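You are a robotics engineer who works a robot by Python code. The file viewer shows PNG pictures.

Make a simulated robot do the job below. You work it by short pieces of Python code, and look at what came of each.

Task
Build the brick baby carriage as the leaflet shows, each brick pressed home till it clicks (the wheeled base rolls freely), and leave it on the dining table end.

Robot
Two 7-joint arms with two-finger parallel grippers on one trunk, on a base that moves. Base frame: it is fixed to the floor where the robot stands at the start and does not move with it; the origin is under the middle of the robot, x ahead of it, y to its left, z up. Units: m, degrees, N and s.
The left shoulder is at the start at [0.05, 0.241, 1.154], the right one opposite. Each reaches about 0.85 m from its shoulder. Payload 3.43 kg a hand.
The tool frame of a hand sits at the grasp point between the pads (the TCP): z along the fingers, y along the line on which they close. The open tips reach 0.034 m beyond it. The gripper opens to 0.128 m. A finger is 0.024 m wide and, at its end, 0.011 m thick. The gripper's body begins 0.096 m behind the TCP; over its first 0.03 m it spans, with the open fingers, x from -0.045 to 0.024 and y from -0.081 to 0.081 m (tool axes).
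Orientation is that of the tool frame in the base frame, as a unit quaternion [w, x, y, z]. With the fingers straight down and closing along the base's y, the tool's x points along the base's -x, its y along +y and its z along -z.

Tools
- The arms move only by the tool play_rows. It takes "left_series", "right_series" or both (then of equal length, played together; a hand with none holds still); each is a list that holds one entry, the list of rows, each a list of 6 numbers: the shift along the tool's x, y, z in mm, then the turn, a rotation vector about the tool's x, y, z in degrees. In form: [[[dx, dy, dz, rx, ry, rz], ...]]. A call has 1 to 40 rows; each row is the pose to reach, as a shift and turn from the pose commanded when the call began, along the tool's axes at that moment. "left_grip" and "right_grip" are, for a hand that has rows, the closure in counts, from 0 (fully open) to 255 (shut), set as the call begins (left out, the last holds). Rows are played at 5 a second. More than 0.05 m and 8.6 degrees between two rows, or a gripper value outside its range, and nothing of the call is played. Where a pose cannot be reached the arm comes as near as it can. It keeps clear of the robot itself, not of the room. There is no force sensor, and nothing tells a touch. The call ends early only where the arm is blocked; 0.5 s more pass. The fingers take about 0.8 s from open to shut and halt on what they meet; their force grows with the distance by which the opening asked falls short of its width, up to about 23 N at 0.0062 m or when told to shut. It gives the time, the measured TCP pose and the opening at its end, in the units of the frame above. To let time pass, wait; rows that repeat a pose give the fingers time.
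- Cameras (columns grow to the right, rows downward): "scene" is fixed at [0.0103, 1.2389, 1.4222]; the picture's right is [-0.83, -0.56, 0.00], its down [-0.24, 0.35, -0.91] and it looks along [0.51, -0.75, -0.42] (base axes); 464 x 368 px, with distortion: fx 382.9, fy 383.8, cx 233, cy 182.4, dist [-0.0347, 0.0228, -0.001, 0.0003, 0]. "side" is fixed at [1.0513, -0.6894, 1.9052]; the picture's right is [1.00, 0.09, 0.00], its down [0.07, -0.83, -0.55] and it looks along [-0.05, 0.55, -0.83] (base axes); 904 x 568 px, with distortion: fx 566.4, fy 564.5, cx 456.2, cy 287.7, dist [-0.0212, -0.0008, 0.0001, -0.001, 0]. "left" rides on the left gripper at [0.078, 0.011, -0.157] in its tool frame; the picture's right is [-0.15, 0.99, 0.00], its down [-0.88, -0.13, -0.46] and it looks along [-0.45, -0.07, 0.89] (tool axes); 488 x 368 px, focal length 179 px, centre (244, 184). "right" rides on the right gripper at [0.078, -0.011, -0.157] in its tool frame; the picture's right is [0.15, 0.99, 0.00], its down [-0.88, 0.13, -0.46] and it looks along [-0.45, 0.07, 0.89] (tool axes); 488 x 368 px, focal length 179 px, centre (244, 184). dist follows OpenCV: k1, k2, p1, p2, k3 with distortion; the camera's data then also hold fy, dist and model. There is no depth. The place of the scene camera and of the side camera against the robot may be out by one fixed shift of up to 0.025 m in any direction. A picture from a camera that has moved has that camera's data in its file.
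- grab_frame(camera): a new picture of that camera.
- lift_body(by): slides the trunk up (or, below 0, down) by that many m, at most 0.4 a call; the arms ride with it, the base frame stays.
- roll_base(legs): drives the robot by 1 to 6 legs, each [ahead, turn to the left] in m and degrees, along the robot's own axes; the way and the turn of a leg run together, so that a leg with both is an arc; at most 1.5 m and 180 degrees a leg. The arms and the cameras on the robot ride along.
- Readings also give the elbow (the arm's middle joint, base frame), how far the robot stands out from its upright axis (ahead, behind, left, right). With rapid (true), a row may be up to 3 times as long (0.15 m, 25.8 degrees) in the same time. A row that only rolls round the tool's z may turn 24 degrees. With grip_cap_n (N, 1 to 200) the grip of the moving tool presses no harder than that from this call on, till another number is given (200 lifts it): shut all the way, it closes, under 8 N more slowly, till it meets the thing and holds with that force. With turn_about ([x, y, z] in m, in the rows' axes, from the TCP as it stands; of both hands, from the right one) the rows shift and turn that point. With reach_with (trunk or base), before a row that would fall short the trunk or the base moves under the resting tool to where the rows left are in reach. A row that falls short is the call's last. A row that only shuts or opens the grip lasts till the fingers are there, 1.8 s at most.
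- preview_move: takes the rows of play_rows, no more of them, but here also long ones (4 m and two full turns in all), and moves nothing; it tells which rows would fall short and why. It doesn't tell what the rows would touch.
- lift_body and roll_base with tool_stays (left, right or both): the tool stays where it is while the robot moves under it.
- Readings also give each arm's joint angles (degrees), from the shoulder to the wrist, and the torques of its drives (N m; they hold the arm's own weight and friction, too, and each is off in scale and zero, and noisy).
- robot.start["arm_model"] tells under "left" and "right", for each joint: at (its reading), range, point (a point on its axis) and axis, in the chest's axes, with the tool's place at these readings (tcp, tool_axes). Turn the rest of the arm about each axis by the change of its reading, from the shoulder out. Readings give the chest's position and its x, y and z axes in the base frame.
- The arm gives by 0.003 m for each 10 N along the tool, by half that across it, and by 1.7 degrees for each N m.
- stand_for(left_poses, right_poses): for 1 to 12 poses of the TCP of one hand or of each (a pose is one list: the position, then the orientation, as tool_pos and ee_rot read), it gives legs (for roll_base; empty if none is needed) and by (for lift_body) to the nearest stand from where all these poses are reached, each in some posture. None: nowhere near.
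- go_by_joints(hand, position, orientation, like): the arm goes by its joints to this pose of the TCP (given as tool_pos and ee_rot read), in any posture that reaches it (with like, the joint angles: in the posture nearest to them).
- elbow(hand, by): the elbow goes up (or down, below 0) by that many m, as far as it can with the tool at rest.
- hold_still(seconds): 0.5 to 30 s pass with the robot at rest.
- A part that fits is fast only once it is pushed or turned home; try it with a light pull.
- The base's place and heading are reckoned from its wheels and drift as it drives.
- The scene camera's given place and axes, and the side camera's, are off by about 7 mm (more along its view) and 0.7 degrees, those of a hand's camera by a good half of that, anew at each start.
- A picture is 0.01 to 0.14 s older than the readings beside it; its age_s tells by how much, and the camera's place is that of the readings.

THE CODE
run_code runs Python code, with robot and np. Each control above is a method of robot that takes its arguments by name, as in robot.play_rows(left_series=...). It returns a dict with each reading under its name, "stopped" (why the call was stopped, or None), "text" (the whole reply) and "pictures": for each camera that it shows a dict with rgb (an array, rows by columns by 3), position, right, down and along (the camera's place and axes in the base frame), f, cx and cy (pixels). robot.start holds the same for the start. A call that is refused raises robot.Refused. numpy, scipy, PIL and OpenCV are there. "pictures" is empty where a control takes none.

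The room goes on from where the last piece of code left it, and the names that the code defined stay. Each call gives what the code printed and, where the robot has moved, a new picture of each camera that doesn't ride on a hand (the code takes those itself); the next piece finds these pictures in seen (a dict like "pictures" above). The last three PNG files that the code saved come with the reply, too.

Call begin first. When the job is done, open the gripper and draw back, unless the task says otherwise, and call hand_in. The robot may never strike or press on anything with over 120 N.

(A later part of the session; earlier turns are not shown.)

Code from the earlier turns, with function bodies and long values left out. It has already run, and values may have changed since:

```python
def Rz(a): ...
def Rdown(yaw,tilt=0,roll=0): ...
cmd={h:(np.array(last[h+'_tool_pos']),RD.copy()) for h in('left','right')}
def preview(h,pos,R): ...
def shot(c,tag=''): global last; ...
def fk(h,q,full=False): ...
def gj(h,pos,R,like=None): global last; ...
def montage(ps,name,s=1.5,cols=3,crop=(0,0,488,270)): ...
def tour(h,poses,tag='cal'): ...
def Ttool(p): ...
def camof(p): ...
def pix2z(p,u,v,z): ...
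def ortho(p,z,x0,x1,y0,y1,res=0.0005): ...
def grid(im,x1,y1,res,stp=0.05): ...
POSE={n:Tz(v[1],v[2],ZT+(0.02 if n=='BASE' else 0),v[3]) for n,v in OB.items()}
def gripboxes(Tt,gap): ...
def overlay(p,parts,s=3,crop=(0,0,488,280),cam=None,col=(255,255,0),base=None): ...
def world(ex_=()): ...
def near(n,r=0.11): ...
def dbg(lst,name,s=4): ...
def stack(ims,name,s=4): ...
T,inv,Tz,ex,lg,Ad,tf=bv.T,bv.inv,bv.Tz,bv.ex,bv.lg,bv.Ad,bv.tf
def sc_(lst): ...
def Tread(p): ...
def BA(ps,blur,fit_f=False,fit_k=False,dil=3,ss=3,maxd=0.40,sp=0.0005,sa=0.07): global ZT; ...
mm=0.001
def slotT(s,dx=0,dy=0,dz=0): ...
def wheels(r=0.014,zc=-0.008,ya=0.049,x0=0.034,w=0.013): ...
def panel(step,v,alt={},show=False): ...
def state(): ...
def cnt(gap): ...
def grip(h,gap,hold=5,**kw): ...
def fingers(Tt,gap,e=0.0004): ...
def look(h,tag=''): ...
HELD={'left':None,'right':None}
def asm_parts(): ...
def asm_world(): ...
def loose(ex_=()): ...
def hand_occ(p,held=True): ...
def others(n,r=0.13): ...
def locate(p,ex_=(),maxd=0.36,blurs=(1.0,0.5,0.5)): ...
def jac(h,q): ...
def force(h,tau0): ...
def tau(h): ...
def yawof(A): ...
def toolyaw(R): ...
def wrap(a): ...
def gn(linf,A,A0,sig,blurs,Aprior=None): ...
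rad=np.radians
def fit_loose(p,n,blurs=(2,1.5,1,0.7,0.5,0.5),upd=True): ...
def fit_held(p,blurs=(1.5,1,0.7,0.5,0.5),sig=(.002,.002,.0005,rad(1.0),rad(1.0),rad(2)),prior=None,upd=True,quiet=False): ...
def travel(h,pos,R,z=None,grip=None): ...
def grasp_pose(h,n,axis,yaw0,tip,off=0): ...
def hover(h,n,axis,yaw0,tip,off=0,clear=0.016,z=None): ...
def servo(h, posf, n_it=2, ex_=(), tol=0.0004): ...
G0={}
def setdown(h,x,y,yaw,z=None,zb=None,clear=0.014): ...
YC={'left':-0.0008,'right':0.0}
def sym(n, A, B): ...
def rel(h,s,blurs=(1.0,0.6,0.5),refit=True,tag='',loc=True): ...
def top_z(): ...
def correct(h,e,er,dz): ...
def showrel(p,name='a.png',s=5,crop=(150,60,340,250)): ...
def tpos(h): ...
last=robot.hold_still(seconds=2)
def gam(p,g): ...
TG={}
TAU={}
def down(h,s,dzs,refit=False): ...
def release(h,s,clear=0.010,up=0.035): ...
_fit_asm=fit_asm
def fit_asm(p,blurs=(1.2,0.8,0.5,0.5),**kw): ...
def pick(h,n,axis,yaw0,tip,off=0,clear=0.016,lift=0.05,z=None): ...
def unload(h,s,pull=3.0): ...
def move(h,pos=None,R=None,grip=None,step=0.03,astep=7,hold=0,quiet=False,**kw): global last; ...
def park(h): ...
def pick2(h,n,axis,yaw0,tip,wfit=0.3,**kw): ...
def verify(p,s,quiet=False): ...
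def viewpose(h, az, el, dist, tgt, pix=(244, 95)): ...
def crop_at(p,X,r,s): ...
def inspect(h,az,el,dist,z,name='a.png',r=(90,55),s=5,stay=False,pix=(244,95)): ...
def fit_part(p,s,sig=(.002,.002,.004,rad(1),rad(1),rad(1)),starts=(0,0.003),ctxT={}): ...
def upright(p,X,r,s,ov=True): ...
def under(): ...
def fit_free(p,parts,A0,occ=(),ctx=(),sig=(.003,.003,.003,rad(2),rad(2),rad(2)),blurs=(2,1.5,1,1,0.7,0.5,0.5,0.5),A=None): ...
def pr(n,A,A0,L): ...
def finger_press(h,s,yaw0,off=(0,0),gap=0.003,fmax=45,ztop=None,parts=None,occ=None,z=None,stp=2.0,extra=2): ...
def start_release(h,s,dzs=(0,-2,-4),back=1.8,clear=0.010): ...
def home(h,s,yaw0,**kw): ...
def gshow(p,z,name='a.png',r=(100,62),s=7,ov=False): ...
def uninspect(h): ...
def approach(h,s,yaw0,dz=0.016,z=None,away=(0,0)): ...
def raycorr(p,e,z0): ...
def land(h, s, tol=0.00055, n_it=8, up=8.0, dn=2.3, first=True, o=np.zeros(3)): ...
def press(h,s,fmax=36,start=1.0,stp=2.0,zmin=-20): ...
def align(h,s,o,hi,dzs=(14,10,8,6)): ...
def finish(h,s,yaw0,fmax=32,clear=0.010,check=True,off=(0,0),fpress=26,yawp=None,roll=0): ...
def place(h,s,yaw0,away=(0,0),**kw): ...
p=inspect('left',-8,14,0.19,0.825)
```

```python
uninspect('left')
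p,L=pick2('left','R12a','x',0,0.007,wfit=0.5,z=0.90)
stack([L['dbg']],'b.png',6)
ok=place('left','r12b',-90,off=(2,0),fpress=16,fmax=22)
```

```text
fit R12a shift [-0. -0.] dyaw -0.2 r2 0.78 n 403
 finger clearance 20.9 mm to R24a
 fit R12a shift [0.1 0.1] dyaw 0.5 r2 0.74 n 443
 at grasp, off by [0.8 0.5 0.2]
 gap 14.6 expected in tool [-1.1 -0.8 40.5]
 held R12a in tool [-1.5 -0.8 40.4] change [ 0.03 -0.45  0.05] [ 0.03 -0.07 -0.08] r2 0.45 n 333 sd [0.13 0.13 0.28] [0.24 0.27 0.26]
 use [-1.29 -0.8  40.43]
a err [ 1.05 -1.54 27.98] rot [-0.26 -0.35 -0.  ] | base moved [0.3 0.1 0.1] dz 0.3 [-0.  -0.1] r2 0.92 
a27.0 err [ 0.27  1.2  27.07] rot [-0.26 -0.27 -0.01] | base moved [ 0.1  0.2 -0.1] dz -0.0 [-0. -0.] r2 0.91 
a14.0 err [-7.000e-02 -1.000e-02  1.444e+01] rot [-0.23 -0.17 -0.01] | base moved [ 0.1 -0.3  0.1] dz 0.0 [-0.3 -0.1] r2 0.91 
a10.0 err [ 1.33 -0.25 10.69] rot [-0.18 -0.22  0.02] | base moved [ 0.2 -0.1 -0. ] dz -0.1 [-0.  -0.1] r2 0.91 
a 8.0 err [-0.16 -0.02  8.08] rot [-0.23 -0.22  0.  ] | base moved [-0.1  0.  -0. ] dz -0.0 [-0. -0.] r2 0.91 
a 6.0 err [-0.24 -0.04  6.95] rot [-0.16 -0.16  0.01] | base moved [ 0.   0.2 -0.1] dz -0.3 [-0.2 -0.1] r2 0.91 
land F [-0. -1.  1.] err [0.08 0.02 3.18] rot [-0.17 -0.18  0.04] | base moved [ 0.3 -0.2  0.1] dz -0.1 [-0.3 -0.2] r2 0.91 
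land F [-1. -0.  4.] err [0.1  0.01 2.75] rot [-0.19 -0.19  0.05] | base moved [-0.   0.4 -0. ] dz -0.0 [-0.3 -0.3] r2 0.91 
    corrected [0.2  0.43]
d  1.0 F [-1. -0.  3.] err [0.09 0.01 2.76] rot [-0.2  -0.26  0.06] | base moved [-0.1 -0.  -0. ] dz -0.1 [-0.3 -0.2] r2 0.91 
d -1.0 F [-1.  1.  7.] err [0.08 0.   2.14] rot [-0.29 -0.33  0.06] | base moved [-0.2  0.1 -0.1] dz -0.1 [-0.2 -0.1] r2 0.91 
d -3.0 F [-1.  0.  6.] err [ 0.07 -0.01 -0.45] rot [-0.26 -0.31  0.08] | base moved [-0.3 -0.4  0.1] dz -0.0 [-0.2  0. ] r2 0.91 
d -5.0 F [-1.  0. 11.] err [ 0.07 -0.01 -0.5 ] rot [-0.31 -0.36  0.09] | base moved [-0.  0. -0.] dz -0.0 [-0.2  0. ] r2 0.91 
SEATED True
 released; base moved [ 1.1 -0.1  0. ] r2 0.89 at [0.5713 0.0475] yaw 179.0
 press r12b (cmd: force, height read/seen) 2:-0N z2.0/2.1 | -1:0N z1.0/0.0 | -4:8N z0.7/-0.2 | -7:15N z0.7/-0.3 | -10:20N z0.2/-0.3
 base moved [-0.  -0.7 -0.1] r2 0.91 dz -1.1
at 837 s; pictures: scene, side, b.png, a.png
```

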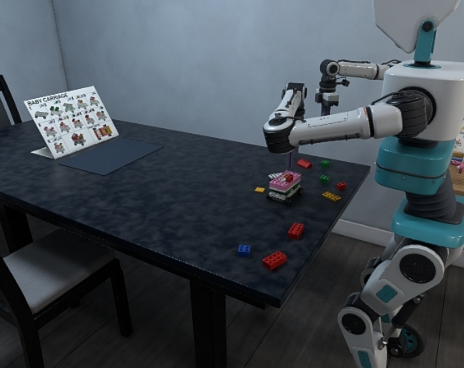

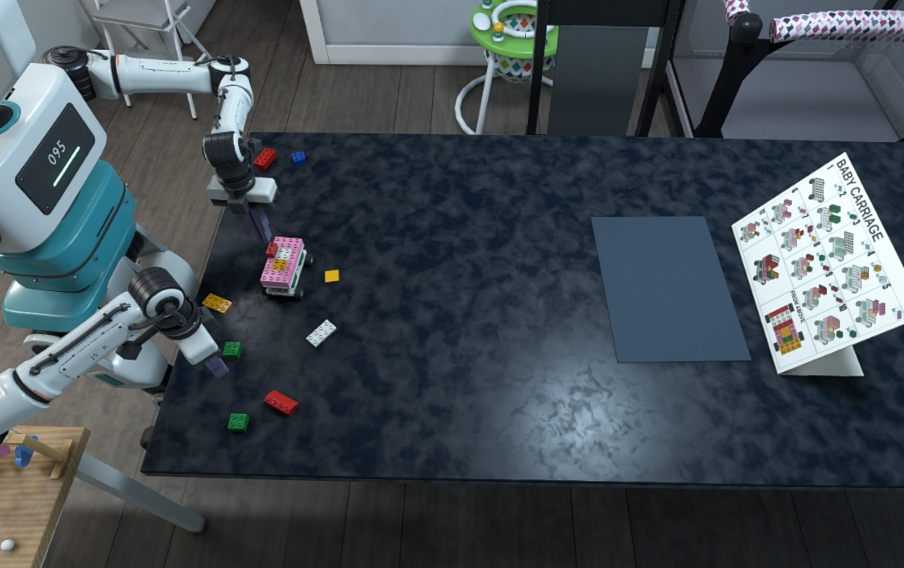

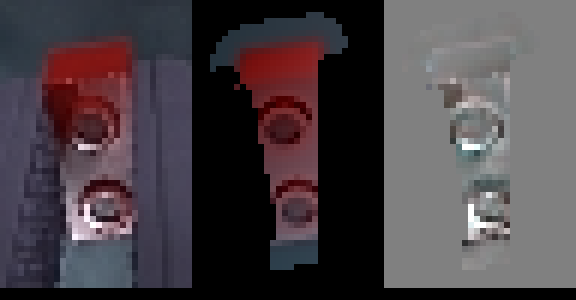

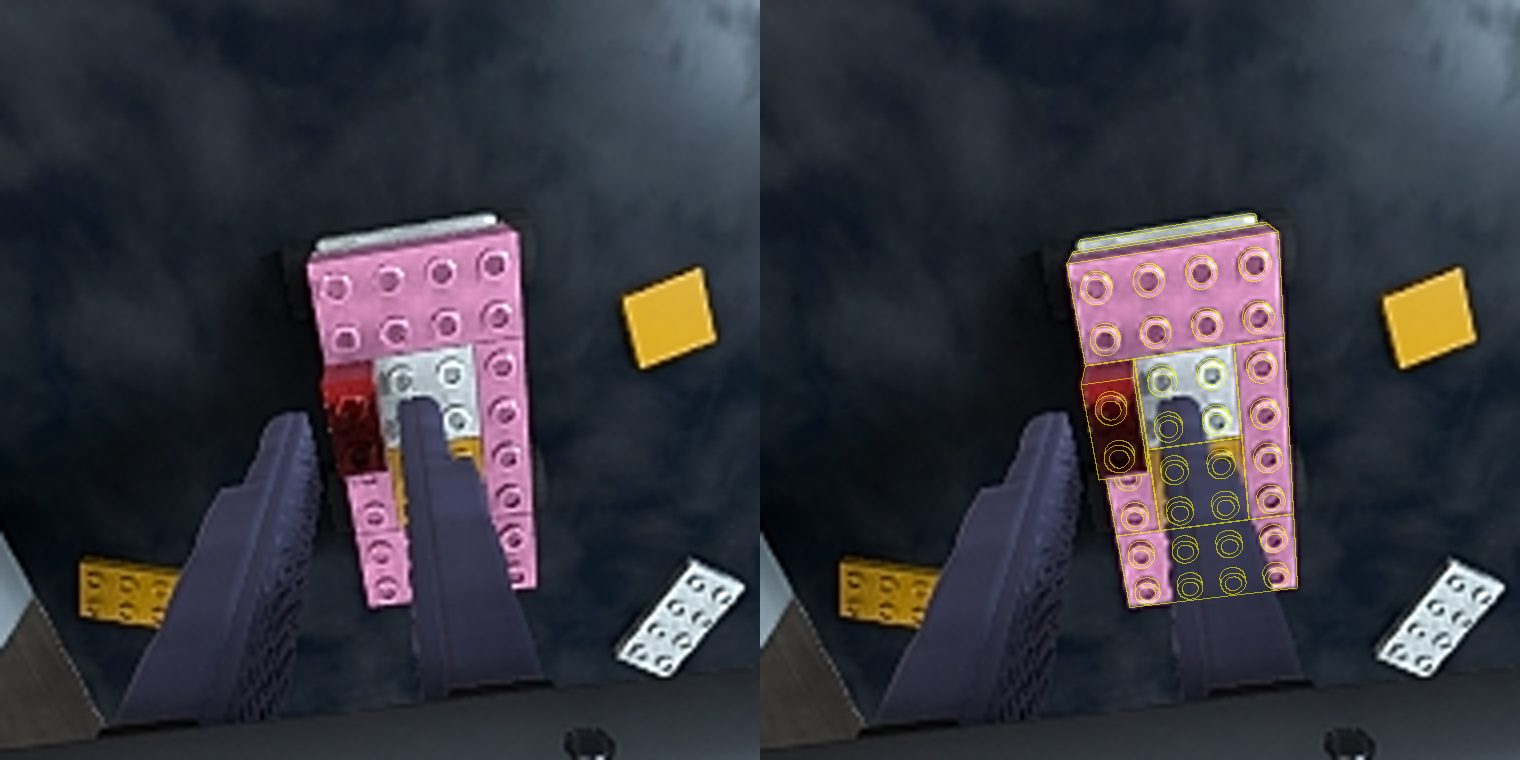

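```python
park('left')
move('right',[0.50,-0.17,0.89],Rdown(60),quiet=True)
p,L=pick2('right','R12b','x',60,0.007,wfit=0.5,z=0.87)
stack([L['dbg']],'b.png',6)
move('right',[0.48,-0.12,0.88],quiet=True)
ok=place('right','r12a',90,off=(0,0),fpress=16,fmax=22)
```

```text
fit R12b shift [-0.5 -0. ] dyaw -0.5 r2 0.82 n 392
 finger clearance 31.9 mm to G22a
 fit R12b shift [ 0.6 -0. ] dyaw 0.2 r2 0.70 n 426
 at grasp, off by [-1.5 -0.3 -1.2]
 gap 14.6 expected in tool [ 0.1  1.  44.4]
 held R12b in tool [-0.1  1.1 44.2] change [-0.16  0.21  0.16] [-0.07 -0.06 -0.04] r2 0.57 n 353 sd [0.17 0.15 0.29] [0.28 0.28 0.28]
 use [1.000e-02 9.700e-01 4.431e+01]
a err [ 2.25 -0.96 30.19] rot [ 0.47 -0.05  0.06] | base moved [ 0.1 -0.2 -0.1] dz 0.1 [0.4 0. ] r2 0.87 
a28.0 err [-0.69  0.79 27.81] rot [0.4  0.02 0.05] | base moved [-0.1  0.1  0. ] dz -0.3 [0.4 0.3] r2 0.86 
a14.0 err [ 0.71  0.58 14.98] rot [ 0.32 -0.14  0.09] | base moved [-0. -0.  0.] dz -0.1 [0.2 0.1] r2 0.86 
a10.0 err [-1.08  0.07 10.2 ] rot [ 0.43 -0.18  0.05] | base moved [-0.2  0.   0. ] dz -0.5 [0.4 0.1] r2 0.87 
a 8.0 err [-0.36 -0.72  8.23] rot [ 0.45 -0.13  0.07] | base moved [ 0.2 -0.  -0. ] dz -0.2 [0.3 0.1] r2 0.88 
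a 6.0 err [-0.37 -0.77  7.22] rot [ 0.49 -0.11  0.02] | base moved [ 0.1 -0.1  0. ] dz -0.2 [0.3 0.1] r2 0.87 
land F [-0. -1.  3.] err [-0.04 -0.2   3.1 ] rot [ 0.65 -0.11 -0.01] | base moved [-0.2 -0.5  0. ] dz -0.3 [0.2 0.1] r2 0.87 
    corrected [-0.01 -0.47]
d  1.0 F [-0. -0.  5.] err [-0.05 -0.18  2.87] rot [ 0.46 -0.3  -0.01] | base moved [-0.1  0.5  0. ] dz -0.4 [0.3 0. ] r2 0.87 
d -1.0 F [-0. -1.  6.] err [-0.01 -0.19  2.51] rot [ 0.56 -0.26 -0.02] | base moved [ 0.1  0.4 -0. ] dz -0.2 [0.3 0.1] r2 0.87 
d -3.0 F [-0. -0.  5.] err [-0.07 -0.17 -0.09] rot [ 0.52 -0.13  0.05] | base moved [-0.   0.2 -0. ] dz -0.4 [0.4 0.1] r2 0.86 
d -5.0 F [-1. -1.  9.] err [-0.06 -0.17 -0.08] rot [ 0.5  -0.18  0.05] | base moved [-0.  -0.1 -0. ] dz -0.5 [0.4 0. ] r2 0.86 
SEATED True
 released; base moved [ 0.5 -0.5 -0.1] r2 0.85 at [0.5712 0.0466] yaw 178.7
 press r12a (cmd: force, height read/seen) 2:0N z2.1/2.1 | -1:3N z0.4/0.2 | -4:9N z0.3/0.1 | -7:17N z0.2/0.1
 base moved [ 0.  -0.7 -0.1] r2 0.83 dz -0.5
at 881 s; pictures: scene, side, b.png, a.png
```

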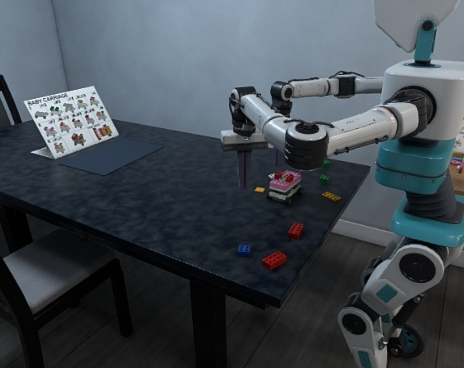

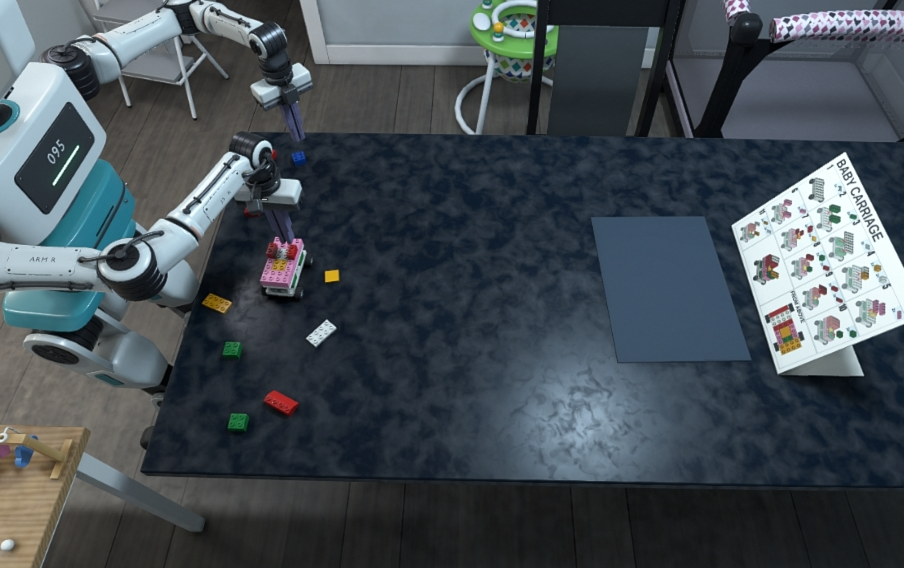

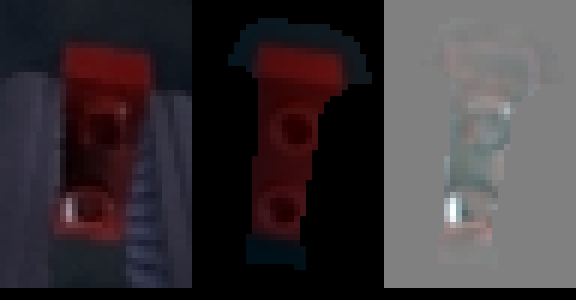

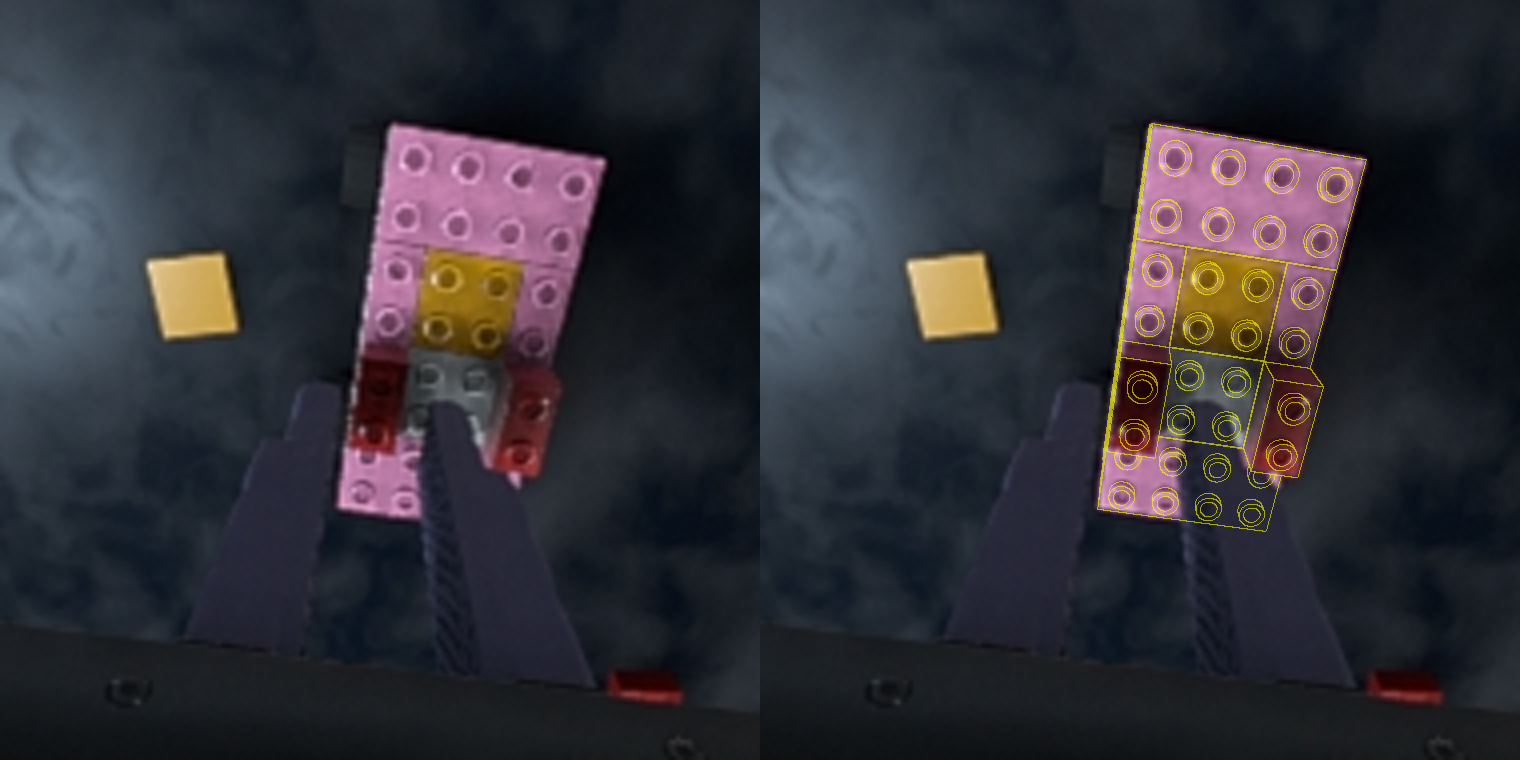

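```python
park('right')
p,L=pick2('left','TILE','x',-90,0.002,wfit=0.5)
stack([L['dbg']],'b.png',6)
o,hi=approach('left','tile',-90,away=(0,1.5));align('left','tile',o,hi);p,e,ok=land('left','tile',o=o);showrel(p,s=4)
```

```text
fit TILE shift [-1.  -0.3] dyaw 0.2 r2 0.89 n 686
 finger clearance 17.5 mm to BASE
 fit TILE shift [0.4 0.2] dyaw -0.0 r2 0.89 n 779
 at grasp, off by [ 1.   0.7 -0.3]
 gap 31.2 expected in tool [ 0.6 -0.8 35.9]
 held TILE in tool [ 0.  -0.9 35.9] change [-0.12 -0.56  0.01] [-0.1  -0.13 -0.38] r2 0.81 n 736 sd [0.15 0.14 0.27] [0.26 0.29 0.22]
 use [ 0.31 -0.82 35.89]
a err [ 1.84 -2.88 29.09] rot [ 0.11 -0.02 -0.05] | base moved [-0.3  0.3  0.3] dz 0.6 [ 0.2 -0.1] r2 0.82 
a28.0 err [ 0.4  -0.85 28.14] rot [ 0.05 -0.07 -0.01] | base moved [-0.9  0.2 -0.1] dz 0.4 [ 0.2 -0.2] r2 0.81 
a14.0 err [-0.32 -0.67 14.75] rot [ 0.   -0.08 -0.01] | base moved [ 0.3 -0.2 -0.1] dz 0.1 [ 0.1 -0.2] r2 0.83 
a10.0 err [-0.27 -2.01 11.06] rot [ 0.04 -0.01  0.01] | base moved [ 0.5 -0.7 -0. ] dz -0.9 [ 0.1 -0.2] r2 0.82 
a 8.0 err [-0.05 -0.86  9.37] rot [-0.05 -0.14  0.03] | base moved [ 0.   0.1 -0. ] dz -0.9 [ 0.  -0.1] r2 0.82 
a 6.0 err [ 0.88 -0.04  6.08] rot [-0.09 -0.1   0.03] | base moved [-0.3  0.1  0. ] dz -0.7 [ 0.  -0.2] r2 0.82 
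land F [1. 0. 2.] err [-0.1   0.11  3.13] rot [-0.09 -0.12 -0.01] | base moved [ 0.3 -0.1  0.1] dz -0.8 [ 0.1 -0.2] r2 0.82 
    corrected [-0.04  0.38]
at 907 s; pictures: scene, side, b.png, a.png
```

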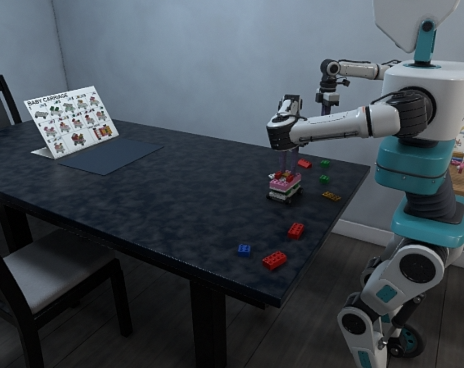

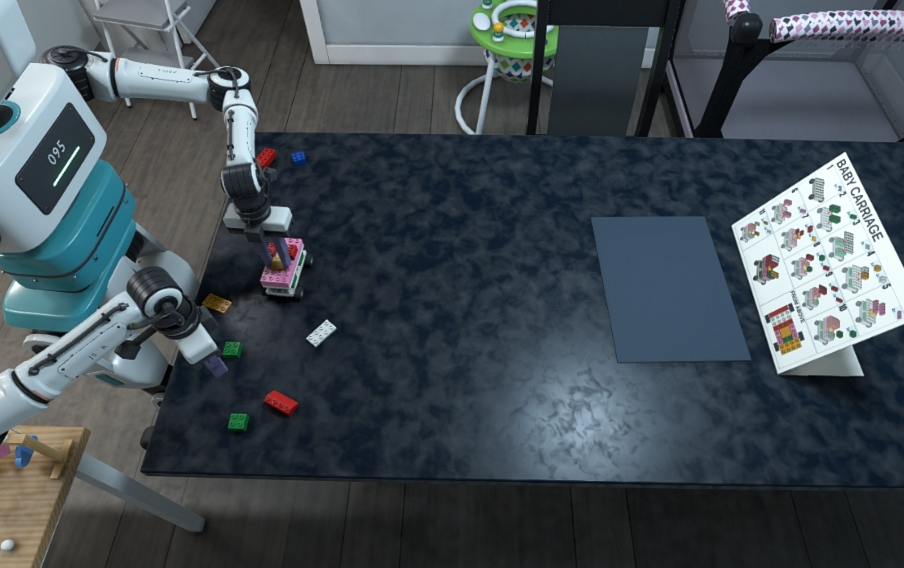

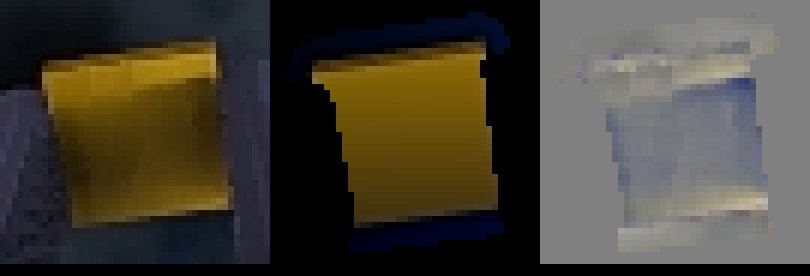

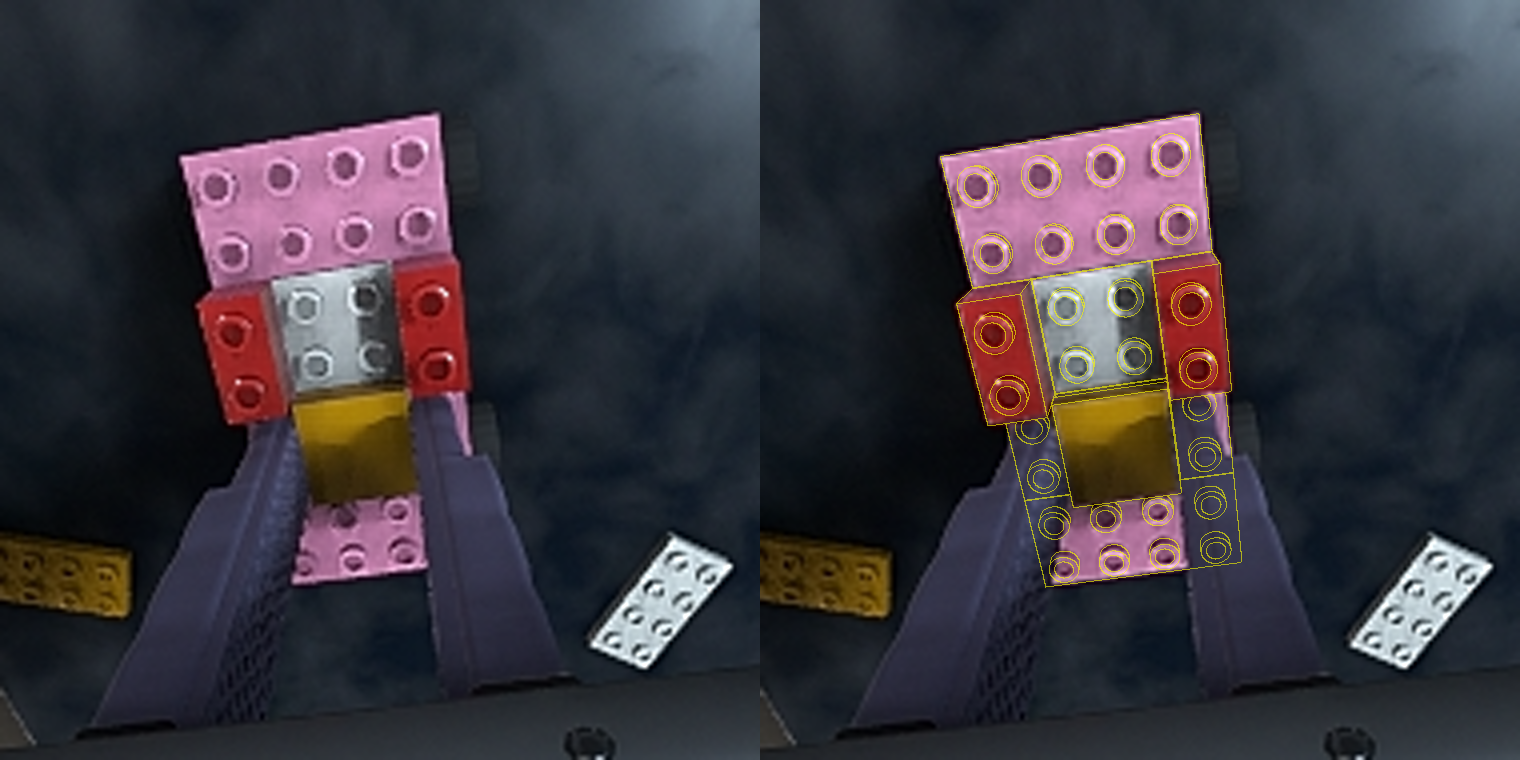

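```python
start_release('left','tile',(0,-1.5),clear=0.008);p=home('left','tile',-90,fmax=26);showrel(p,s=4)
```

```text
d  0.0 F [1. 1. 6.] err [-0.06  0.11  2.76] rot [-0.19 -0.35  0.02] | base moved [-0.4  0.8 -0. ] dz -0.8 [-0.  -0.1] r2 0.83 
d -1.5 F [1. 0. 7.] err [-0.08  0.11  2.56] rot [-0.19 -0.25 -0.  ] | base moved [ 0.1 -0.   0. ] dz -0.9 [ 0.1 -0.1] r2 0.83 
 press tile (cmd: force, height read/seen) 2:3N z3.8/2.3 | 0:6N z3.5/2.4 | -2:10N z3.7/2.4 | -4:10N z0.8/0.3 | -6:12N z-0.4/-0.7 | -8:16N z-0.4/-0.6
 base moved [ 0.2  0.1 -0. ] r2 0.82 dz 1.6
at 924 s; pictures: scene, side, a.png
```

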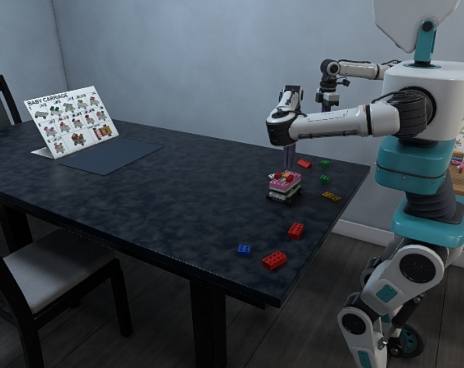

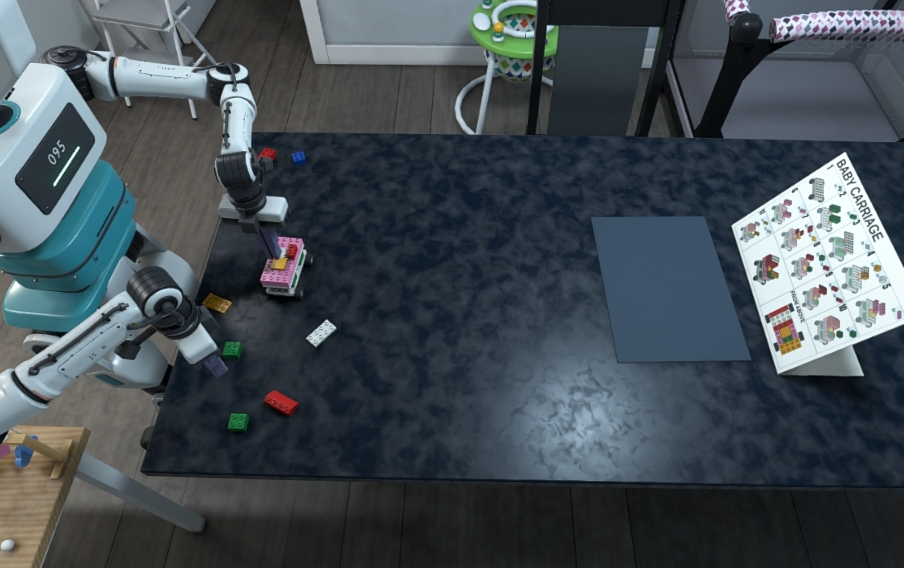

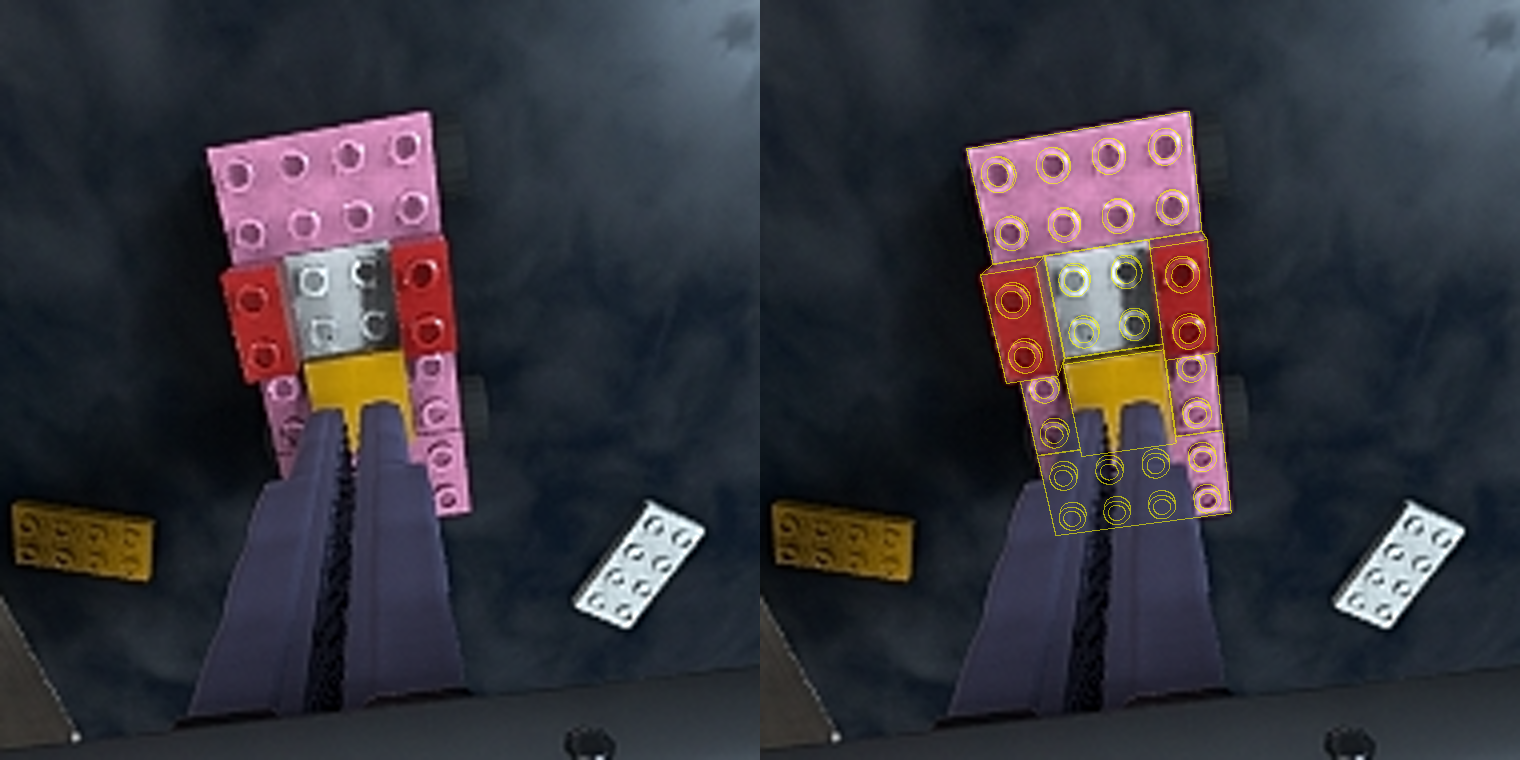

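```python
park('left')
p,L=pick2('right','G22a','x',90,0.007,off=-0.002,wfit=0.5)
stack([L['dbg']],'b.png',6)
def align(h,s,o,hi,dzs=(14,10,8,6),omin=0.15):
    p,e,er=rel(h,s,(2,1.5,1,0.6,0.5),refit=False,tag='a')
    tgt=cmd[h][0]-e;B=[tgt]
    for i,dz in enumerate((hi*1000-3,)+tuple(dzs)):
        if i==1 and abs(er[2])>0.2:
            R=Rz(-er[2])@cmd[h][1];move(h,cmd[h][0],R,quiet=True,hold=1)
        w=np.arange(1,len(B)+1.);tgt=np.average(B,0,w)
        f=max(omin,1 if dz>=10 else(0.5 if dz>=8 else 0.15))
        move(h,tgt+o*f+[0,0,dz*mm],quiet=True,hold=2,step=0.004 if dz>=10 else 0.001)
        p,e,er=rel(h,s,refit=False,tag='a%4.1f'%dz);B.append(cmd[h][0]-e)
        if e[2]*1000-dz>2.8: raise RuntimeError('caught on something')
    w=np.arange(1,len(B)+1.);TG[h]=np.average(B,0,w);TAU[h]=tau(h)
    return p,e,er
o,hi=approach('right','g22a',90,away=(0,2));align('right','g22a',o,hi,dzs=(14,10,7.5,5.3),omin=0.6);p,e,ok=land('right','g22a',o=o)
if ok: ok=finish('right','g22a',90,off=(0,-3),fpress=18,fmax=24)
```

```text
fit G22a shift [-0.1  0.4] dyaw -0.8 r2 0.69 n 739
 finger clearance 82.7 mm to OP24
 fit G22a shift [0.  0.4] dyaw 0.1 r2 0.65 n 820
 at grasp, off by [0.6 1.  0.4]
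 gap 30.5 expected in tool [ 1.   1.  41.2]
 held G22a in tool [ 3.1  1.1 41.4] change [-0.11 -2.12 -0.23] [ 0.06 -0.12  0.2 ] r2 0.49 n 876 sd [0.15 0.14 0.28] [0.27 0.28 0.24]
 !! in-hand fit differs by [2.1 0.1 0.2]
 use [ 2.03  0.97 41.32]
a err [-1.00e-02 -1.93e+00  3.22e+01] rot [-0.06  0.1  -0.11] | base moved [-0.2  0.4  0.1] dz -1.3 [-0.  0.] r2 0.70 
a28.0 err [-0.08 -2.12 28.32] rot [ 0.1   0.09 -0.18] | base moved [ 0.2 -0.1  0.1] dz -1.7 [-0.  0.] r2 0.66 
a14.0 err [ 0.8  -1.74 14.71] rot [ 0.01  0.34 -0.05] | base moved [ 0.3  0.2 -0.1] dz -1.9 [-0.   0.1] r2 0.66 
a10.0 err [ 1.07 -2.01  9.86] rot [-0.04  0.26 -0.11] | base moved [ 0.1 -0.1  0.1] dz -1.8 [-0.   0.1] r2 0.68 
a 7.5 err [-0.26 -1.26  7.11] rot [-0.08 -0.26 -0.16] | base moved [-1.1  0.2  0. ] dz -1.6 [-0. -0.] r2 0.66 
a 5.3 err [ 0.52 -1.63  6.59] rot [ 0.3  -0.22 -0.17] | base moved [-0.7  0.6  0.1] dz -2.3 [-0.  0.] r2 0.67 
land F [-0. -1.  7.] err [ 0.41 -1.65  6.62] rot [ 0.37 -0.18 -0.22] | base moved [1.3 0.6 0. ] dz -1.8 [-0.  0.] r2 0.67 
    corrected [ 0.27 -0.58]
 up err [-0.54 -1.66  6.49] rot [ 0.16 -0.12 -0.09] | base moved [ 0.1 -0.2 -0.1] dz -1.4 [-0.  0.] r2 0.67 
 up err [-0.41 -1.69  6.37] rot [ 0.18 -0.12 -0.12] | base moved [-0.  -0.2  0. ] dz -1.3 [-0. -0.] r2 0.66 
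land F [0. 1. 0.] err [ 0.22 -1.19  6.61] rot [ 0.05 -0.14 -0.03] | base moved [-0.   0.2 -0.1] dz -1.6 [-0. -0.] r2 0.66 
land F [0. 0. 5.] err [ 0.17 -1.16  6.59] rot [ 0.14 -0.31 -0.08] | base moved [-0.2  0.4  0.1] dz -1.7 [-0. -0.] r2 0.65 
    corrected [ 0.04 -0.11]
d  1.0 F [1. 1. 5.] err [ 0.16 -1.26  6.7 ] rot [ 0.19 -0.3  -0.15] | base moved [-0.1  0.2  0.1] dz -1.8 [-0. -0.] r2 0.64 
d -1.0 F [ 1. -0.  7.] err [ 0.2  -1.17  6.57] rot [ 0.18 -0.26 -0.06] | base moved [ 0.2  0.3 -0.1] dz -1.8 [-0. -0.] r2 0.66 
d -3.0 F [ 0. -0. 12.] err [ 0.13 -1.25  6.67] rot [ 0.2  -0.37 -0.18] | base moved [-0.2  0.9  0.1] dz -1.8 [-0. -0.] r2 0.64 
d -5.0 F [ 0. -0. 17.] err [ 0.16 -1.18  6.67] rot [ 0.19 -0.35 -0.15] | base moved [ 0.1 -0.2 -0. ] dz -1.9 [-0. -0.] r2 0.64 
d -7.0 F [-1.  0. 21.] err [ 0.22 -1.27  6.61] rot [ 0.24 -0.3  -0.08] | base moved [-0.1  0.6 -0. ] dz -1.8 [-0. -0.] r2 0.64 
d -9.0 F [-0. -0. 26.] err [ 0.32 -1.2   6.32] rot [ 0.33 -0.27 -0.01] | base moved [ 0.4 -0.1 -0. ] dz -1.6 [-0. -0.] r2 0.65 
SEATED False
at 959 s; pictures: scene, side, b.png, a.png
```

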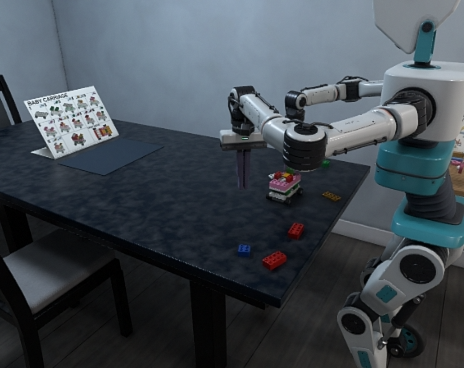

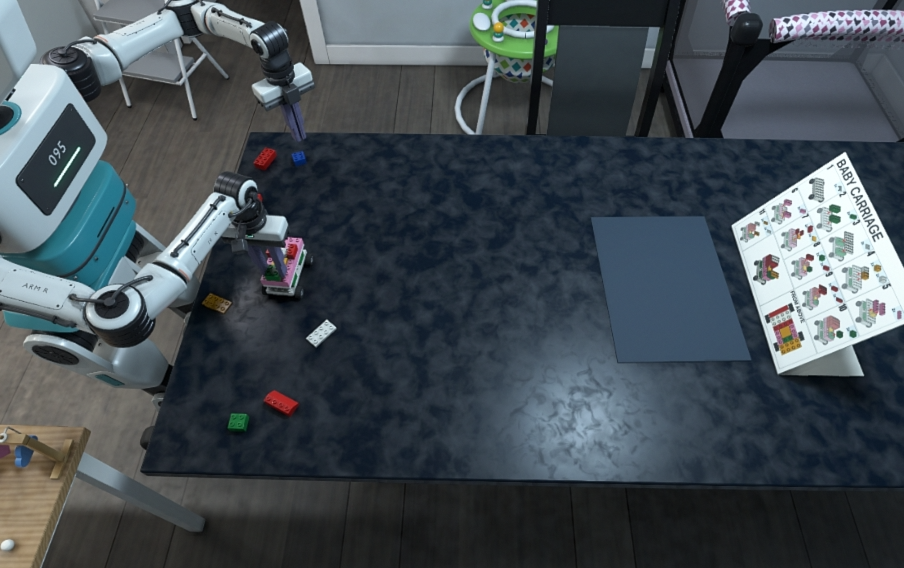

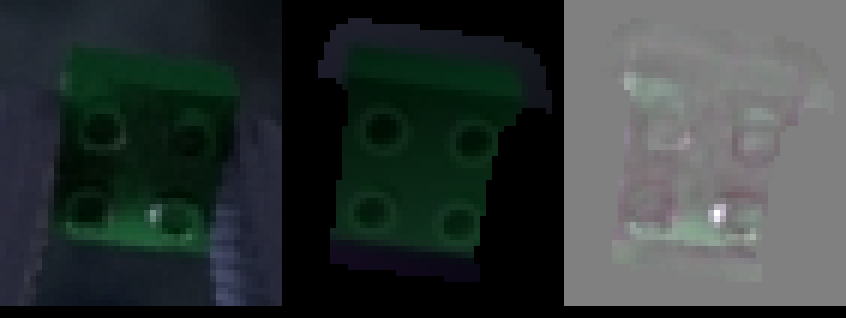

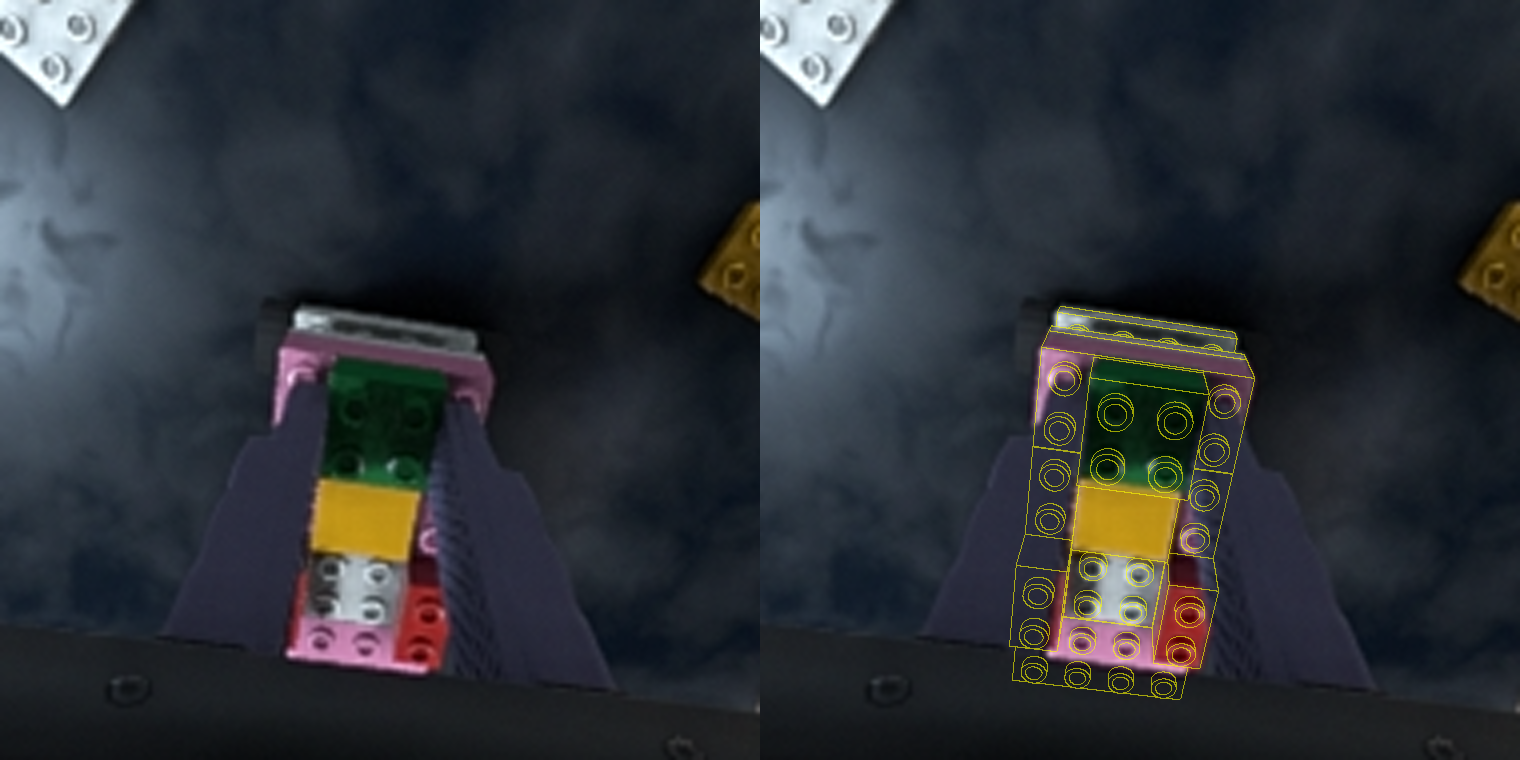

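```python
move('right',TG['right']+[0,-0.001,0.012],quiet=True,step=0.002,hold=2)
HELD['right']=('G22a',T(np.round(G0['right'][:3,:3]),[0.0031,YC['right'],0.0414]));G0['right']=HELD['right'][1].copy()
p,e,er=rel('right','g22a',(1.5,1,0.6,0.5),refit=False)
L=fit_held(p,sig=(.001,.0003,.0002,rad(.2),rad(.2),rad(.2)),upd=False)
stack([p['La']['dbg'],L['dbg']],'b.png',5);showrel(p,s=4)
```

```text
err [-0.07 -2.44 17.08] rot [ 0.04  0.01 -0.14] | base moved [-0.2 -2.5  0.1] dz -1.9 [-0.  0.] r2 0.67 
 held G22a in tool [ 3.9  1.2 41.8] change [-0.24 -0.77 -0.37] [ 0.05  0.08 -0.09] r2 0.68 n 877 sd [0.18 0.1  0.19] [0.19 0.19 0.17]
at 961 s; pictures: scene, side, b.png, a.png
```

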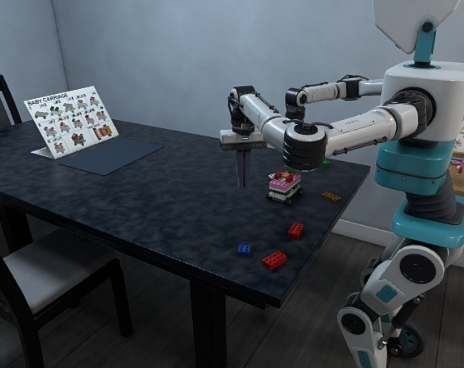

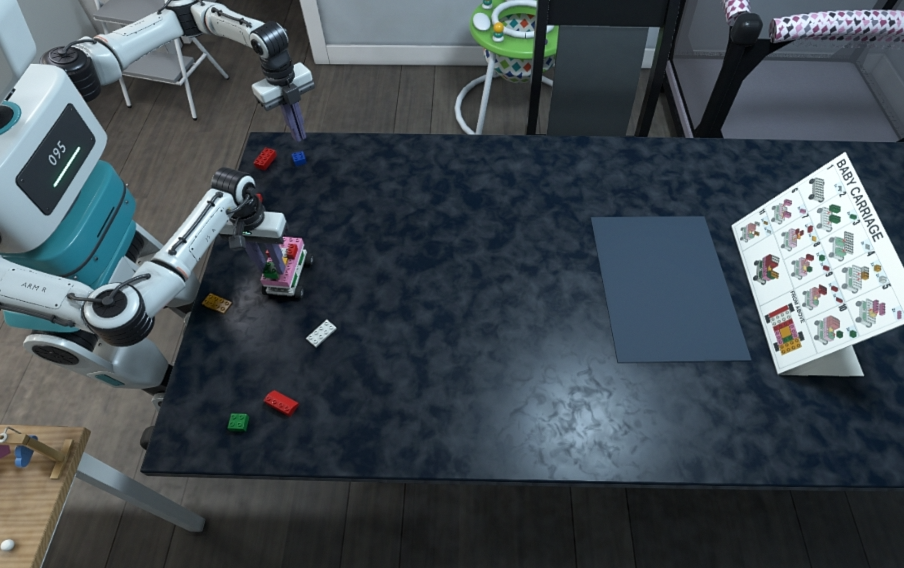

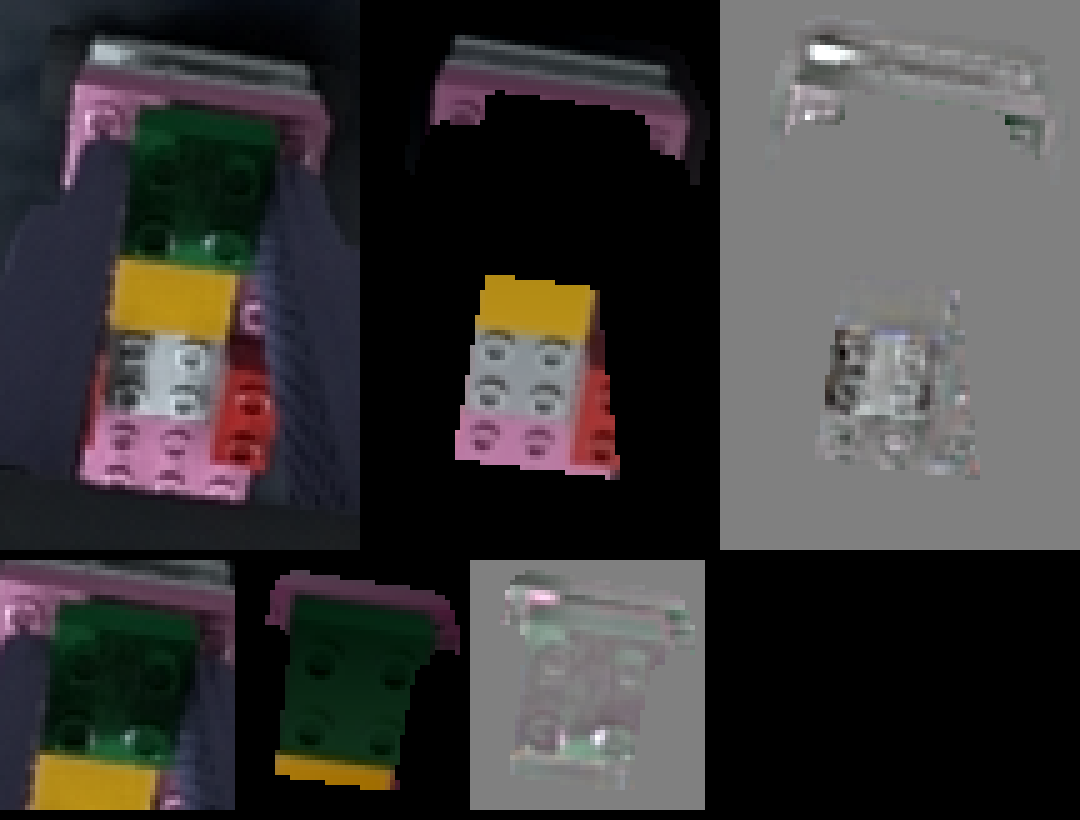

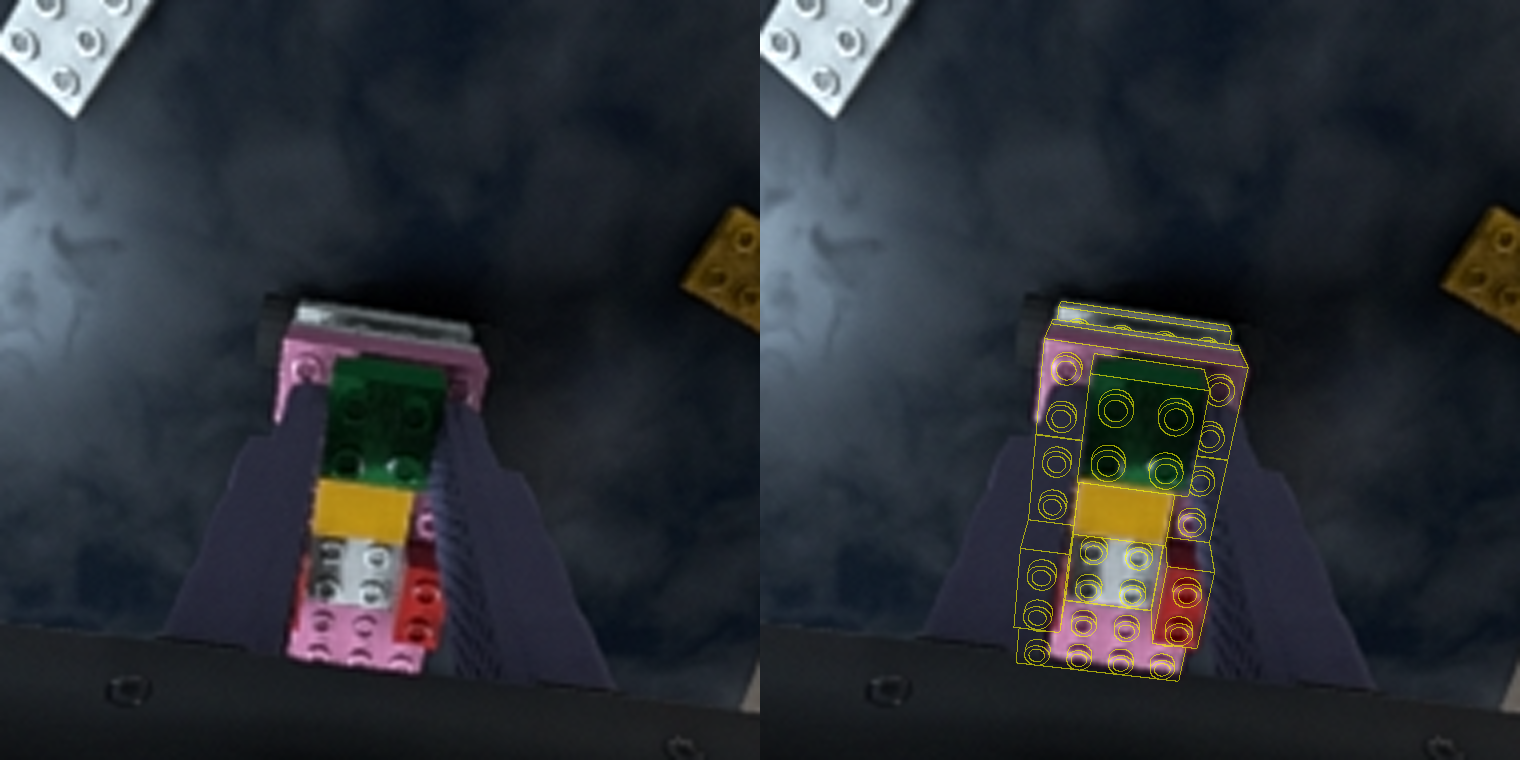

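```python
def fit_asm(p,blurs=(1.2,0.8,0.5,0.5),**kw):
    kw.setdefault('sig',(.004,.004,.00012,rad(.08),rad(.08),rad(2)))
    B=POSE['BASE'].copy();Tt=p['T'].copy()
    L=_fit_asm(p,blurs,**kw);k=0
    while (np.abs(L['step'][:3]).max()>0.00012 or (L['r2']<0.62 and k==0)) and k<3:
        p['T']=Tt.copy();L=_fit_asm(p,(1.5,1.0,0.7,0.5,0.5) if (L['r2']<0.62 and k==0) else (0.6,0.5,0.5),**kw);k+=1
    B2=POSE['BASE'];L['moved']=np.r_[(B2[:2,3]-B[:2,3])*1000,wrap(yawof(B2)-yawof(B))]
    L['dz']=Tt[2,3]-p['T'][2,3]
    return L
HELD['right']=('G22a',T(np.round(G0['right'][:3,:3]),[0.0033,YC['right'],0.0415]));G0['right']=HELD['right'][1].copy()
o=np.array([0,-0.0015,0])
align('right','g22a',o,0.015,dzs=(10,7.5,5.3),omin=0.6);p,e,ok=land('right','g22a',o=o)
if ok: ok=finish('right','g22a',90,off=(0,-3),fpress=18,fmax=22)
```

```text
a err [-0.29 -1.71 15.29] rot [ 0.11 -0.17 -0.16] | base moved [-0. -1.  0.] dz -0.3 [-0.1  0. ] r2 0.66 
a12.0 err [ 0.8  -1.54 11.78] rot [ 0.13  0.   -0.23] | base moved [0.5 0.  0. ] dz -0.2 [-0.  0.] r2 0.63 
a10.0 err [ 0.68 -1.9   9.61] rot [ 0.16 -0.13 -0.19] | base moved [-0.4  0.  -0. ] dz -0.2 [-0.1  0. ] r2 0.66 
a 7.5 err [-0.78 -1.47  7.29] rot [ 0.21 -0.09  0.02] | base moved [ 0.3 -0.  -0.2] dz -0.2 [-0. -0.] r2 0.64 
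a 5.3 err [-0.44 -0.53  4.99] rot [ 0.12 -0.15 -0.17] | base moved [-0.3  0.1  0.1] dz -0.2 [-0.  0.] r2 0.62 
land F [-1. -0.  4.] err [-0.05  0.09  4.14] rot [ 0.16 -0.13 -0.11] | base moved [-0.2  1.2 -0.1] dz -0.2 [-0.  0.] r2 0.65 
    corrected [-0.07  0.21]
d  1.0 F [-0. -1.  7.] err [-0.06  0.2   3.85] rot [ 0.16 -0.18 -0.09] | base moved [ 0.1  0.5 -0. ] dz -0.2 [-0.  0.] r2 0.64 
d -1.0 F [-1. -0.  9.] err [-0.04  0.05  3.79] rot [ 0.2  -0.12 -0.05] | base moved [-0.   0.1 -0. ] dz -0.2 [-0.  0.] r2 0.64 
d -3.0 F [-1. -1. 10.] err [-0.09  0.25  1.81] rot [ 0.24 -0.07 -0.07] | base moved [ 0.3 -0.2  0. ] dz -0.3 [-0.  0.] r2 0.63 
d -5.0 F [-1. -1. 14.] err [-0.13  0.25  0.74] rot [ 0.24 -0.2  -0.08] | base moved [-0.   0.3  0. ] dz -0.2 [-0.  0.] r2 0.63 
d -7.0 F [-0. -0. 20.] err [-0.12  0.14  0.77] rot [ 0.22 -0.23 -0.09] | base moved [-0.1 -0.3  0. ] dz -0.3 [-0.  0.] r2 0.65 
SEATED True
 released; base moved [ 0.4 -1.  -0.3] r2 0.71 at [0.571  0.0486] yaw 178.7
 press g22a (cmd: force, height read/seen) 2:0N z-0.2/0.2 | -1:8N z0.6/0.1 | -4:16N z0.6/0.2 | -7:23N z0.2/-0.0
 base moved [ 0.4  0.1 -0.1] r2 0.80 dz 0.0
at 985 s; pictures: scene, side, a.png
```

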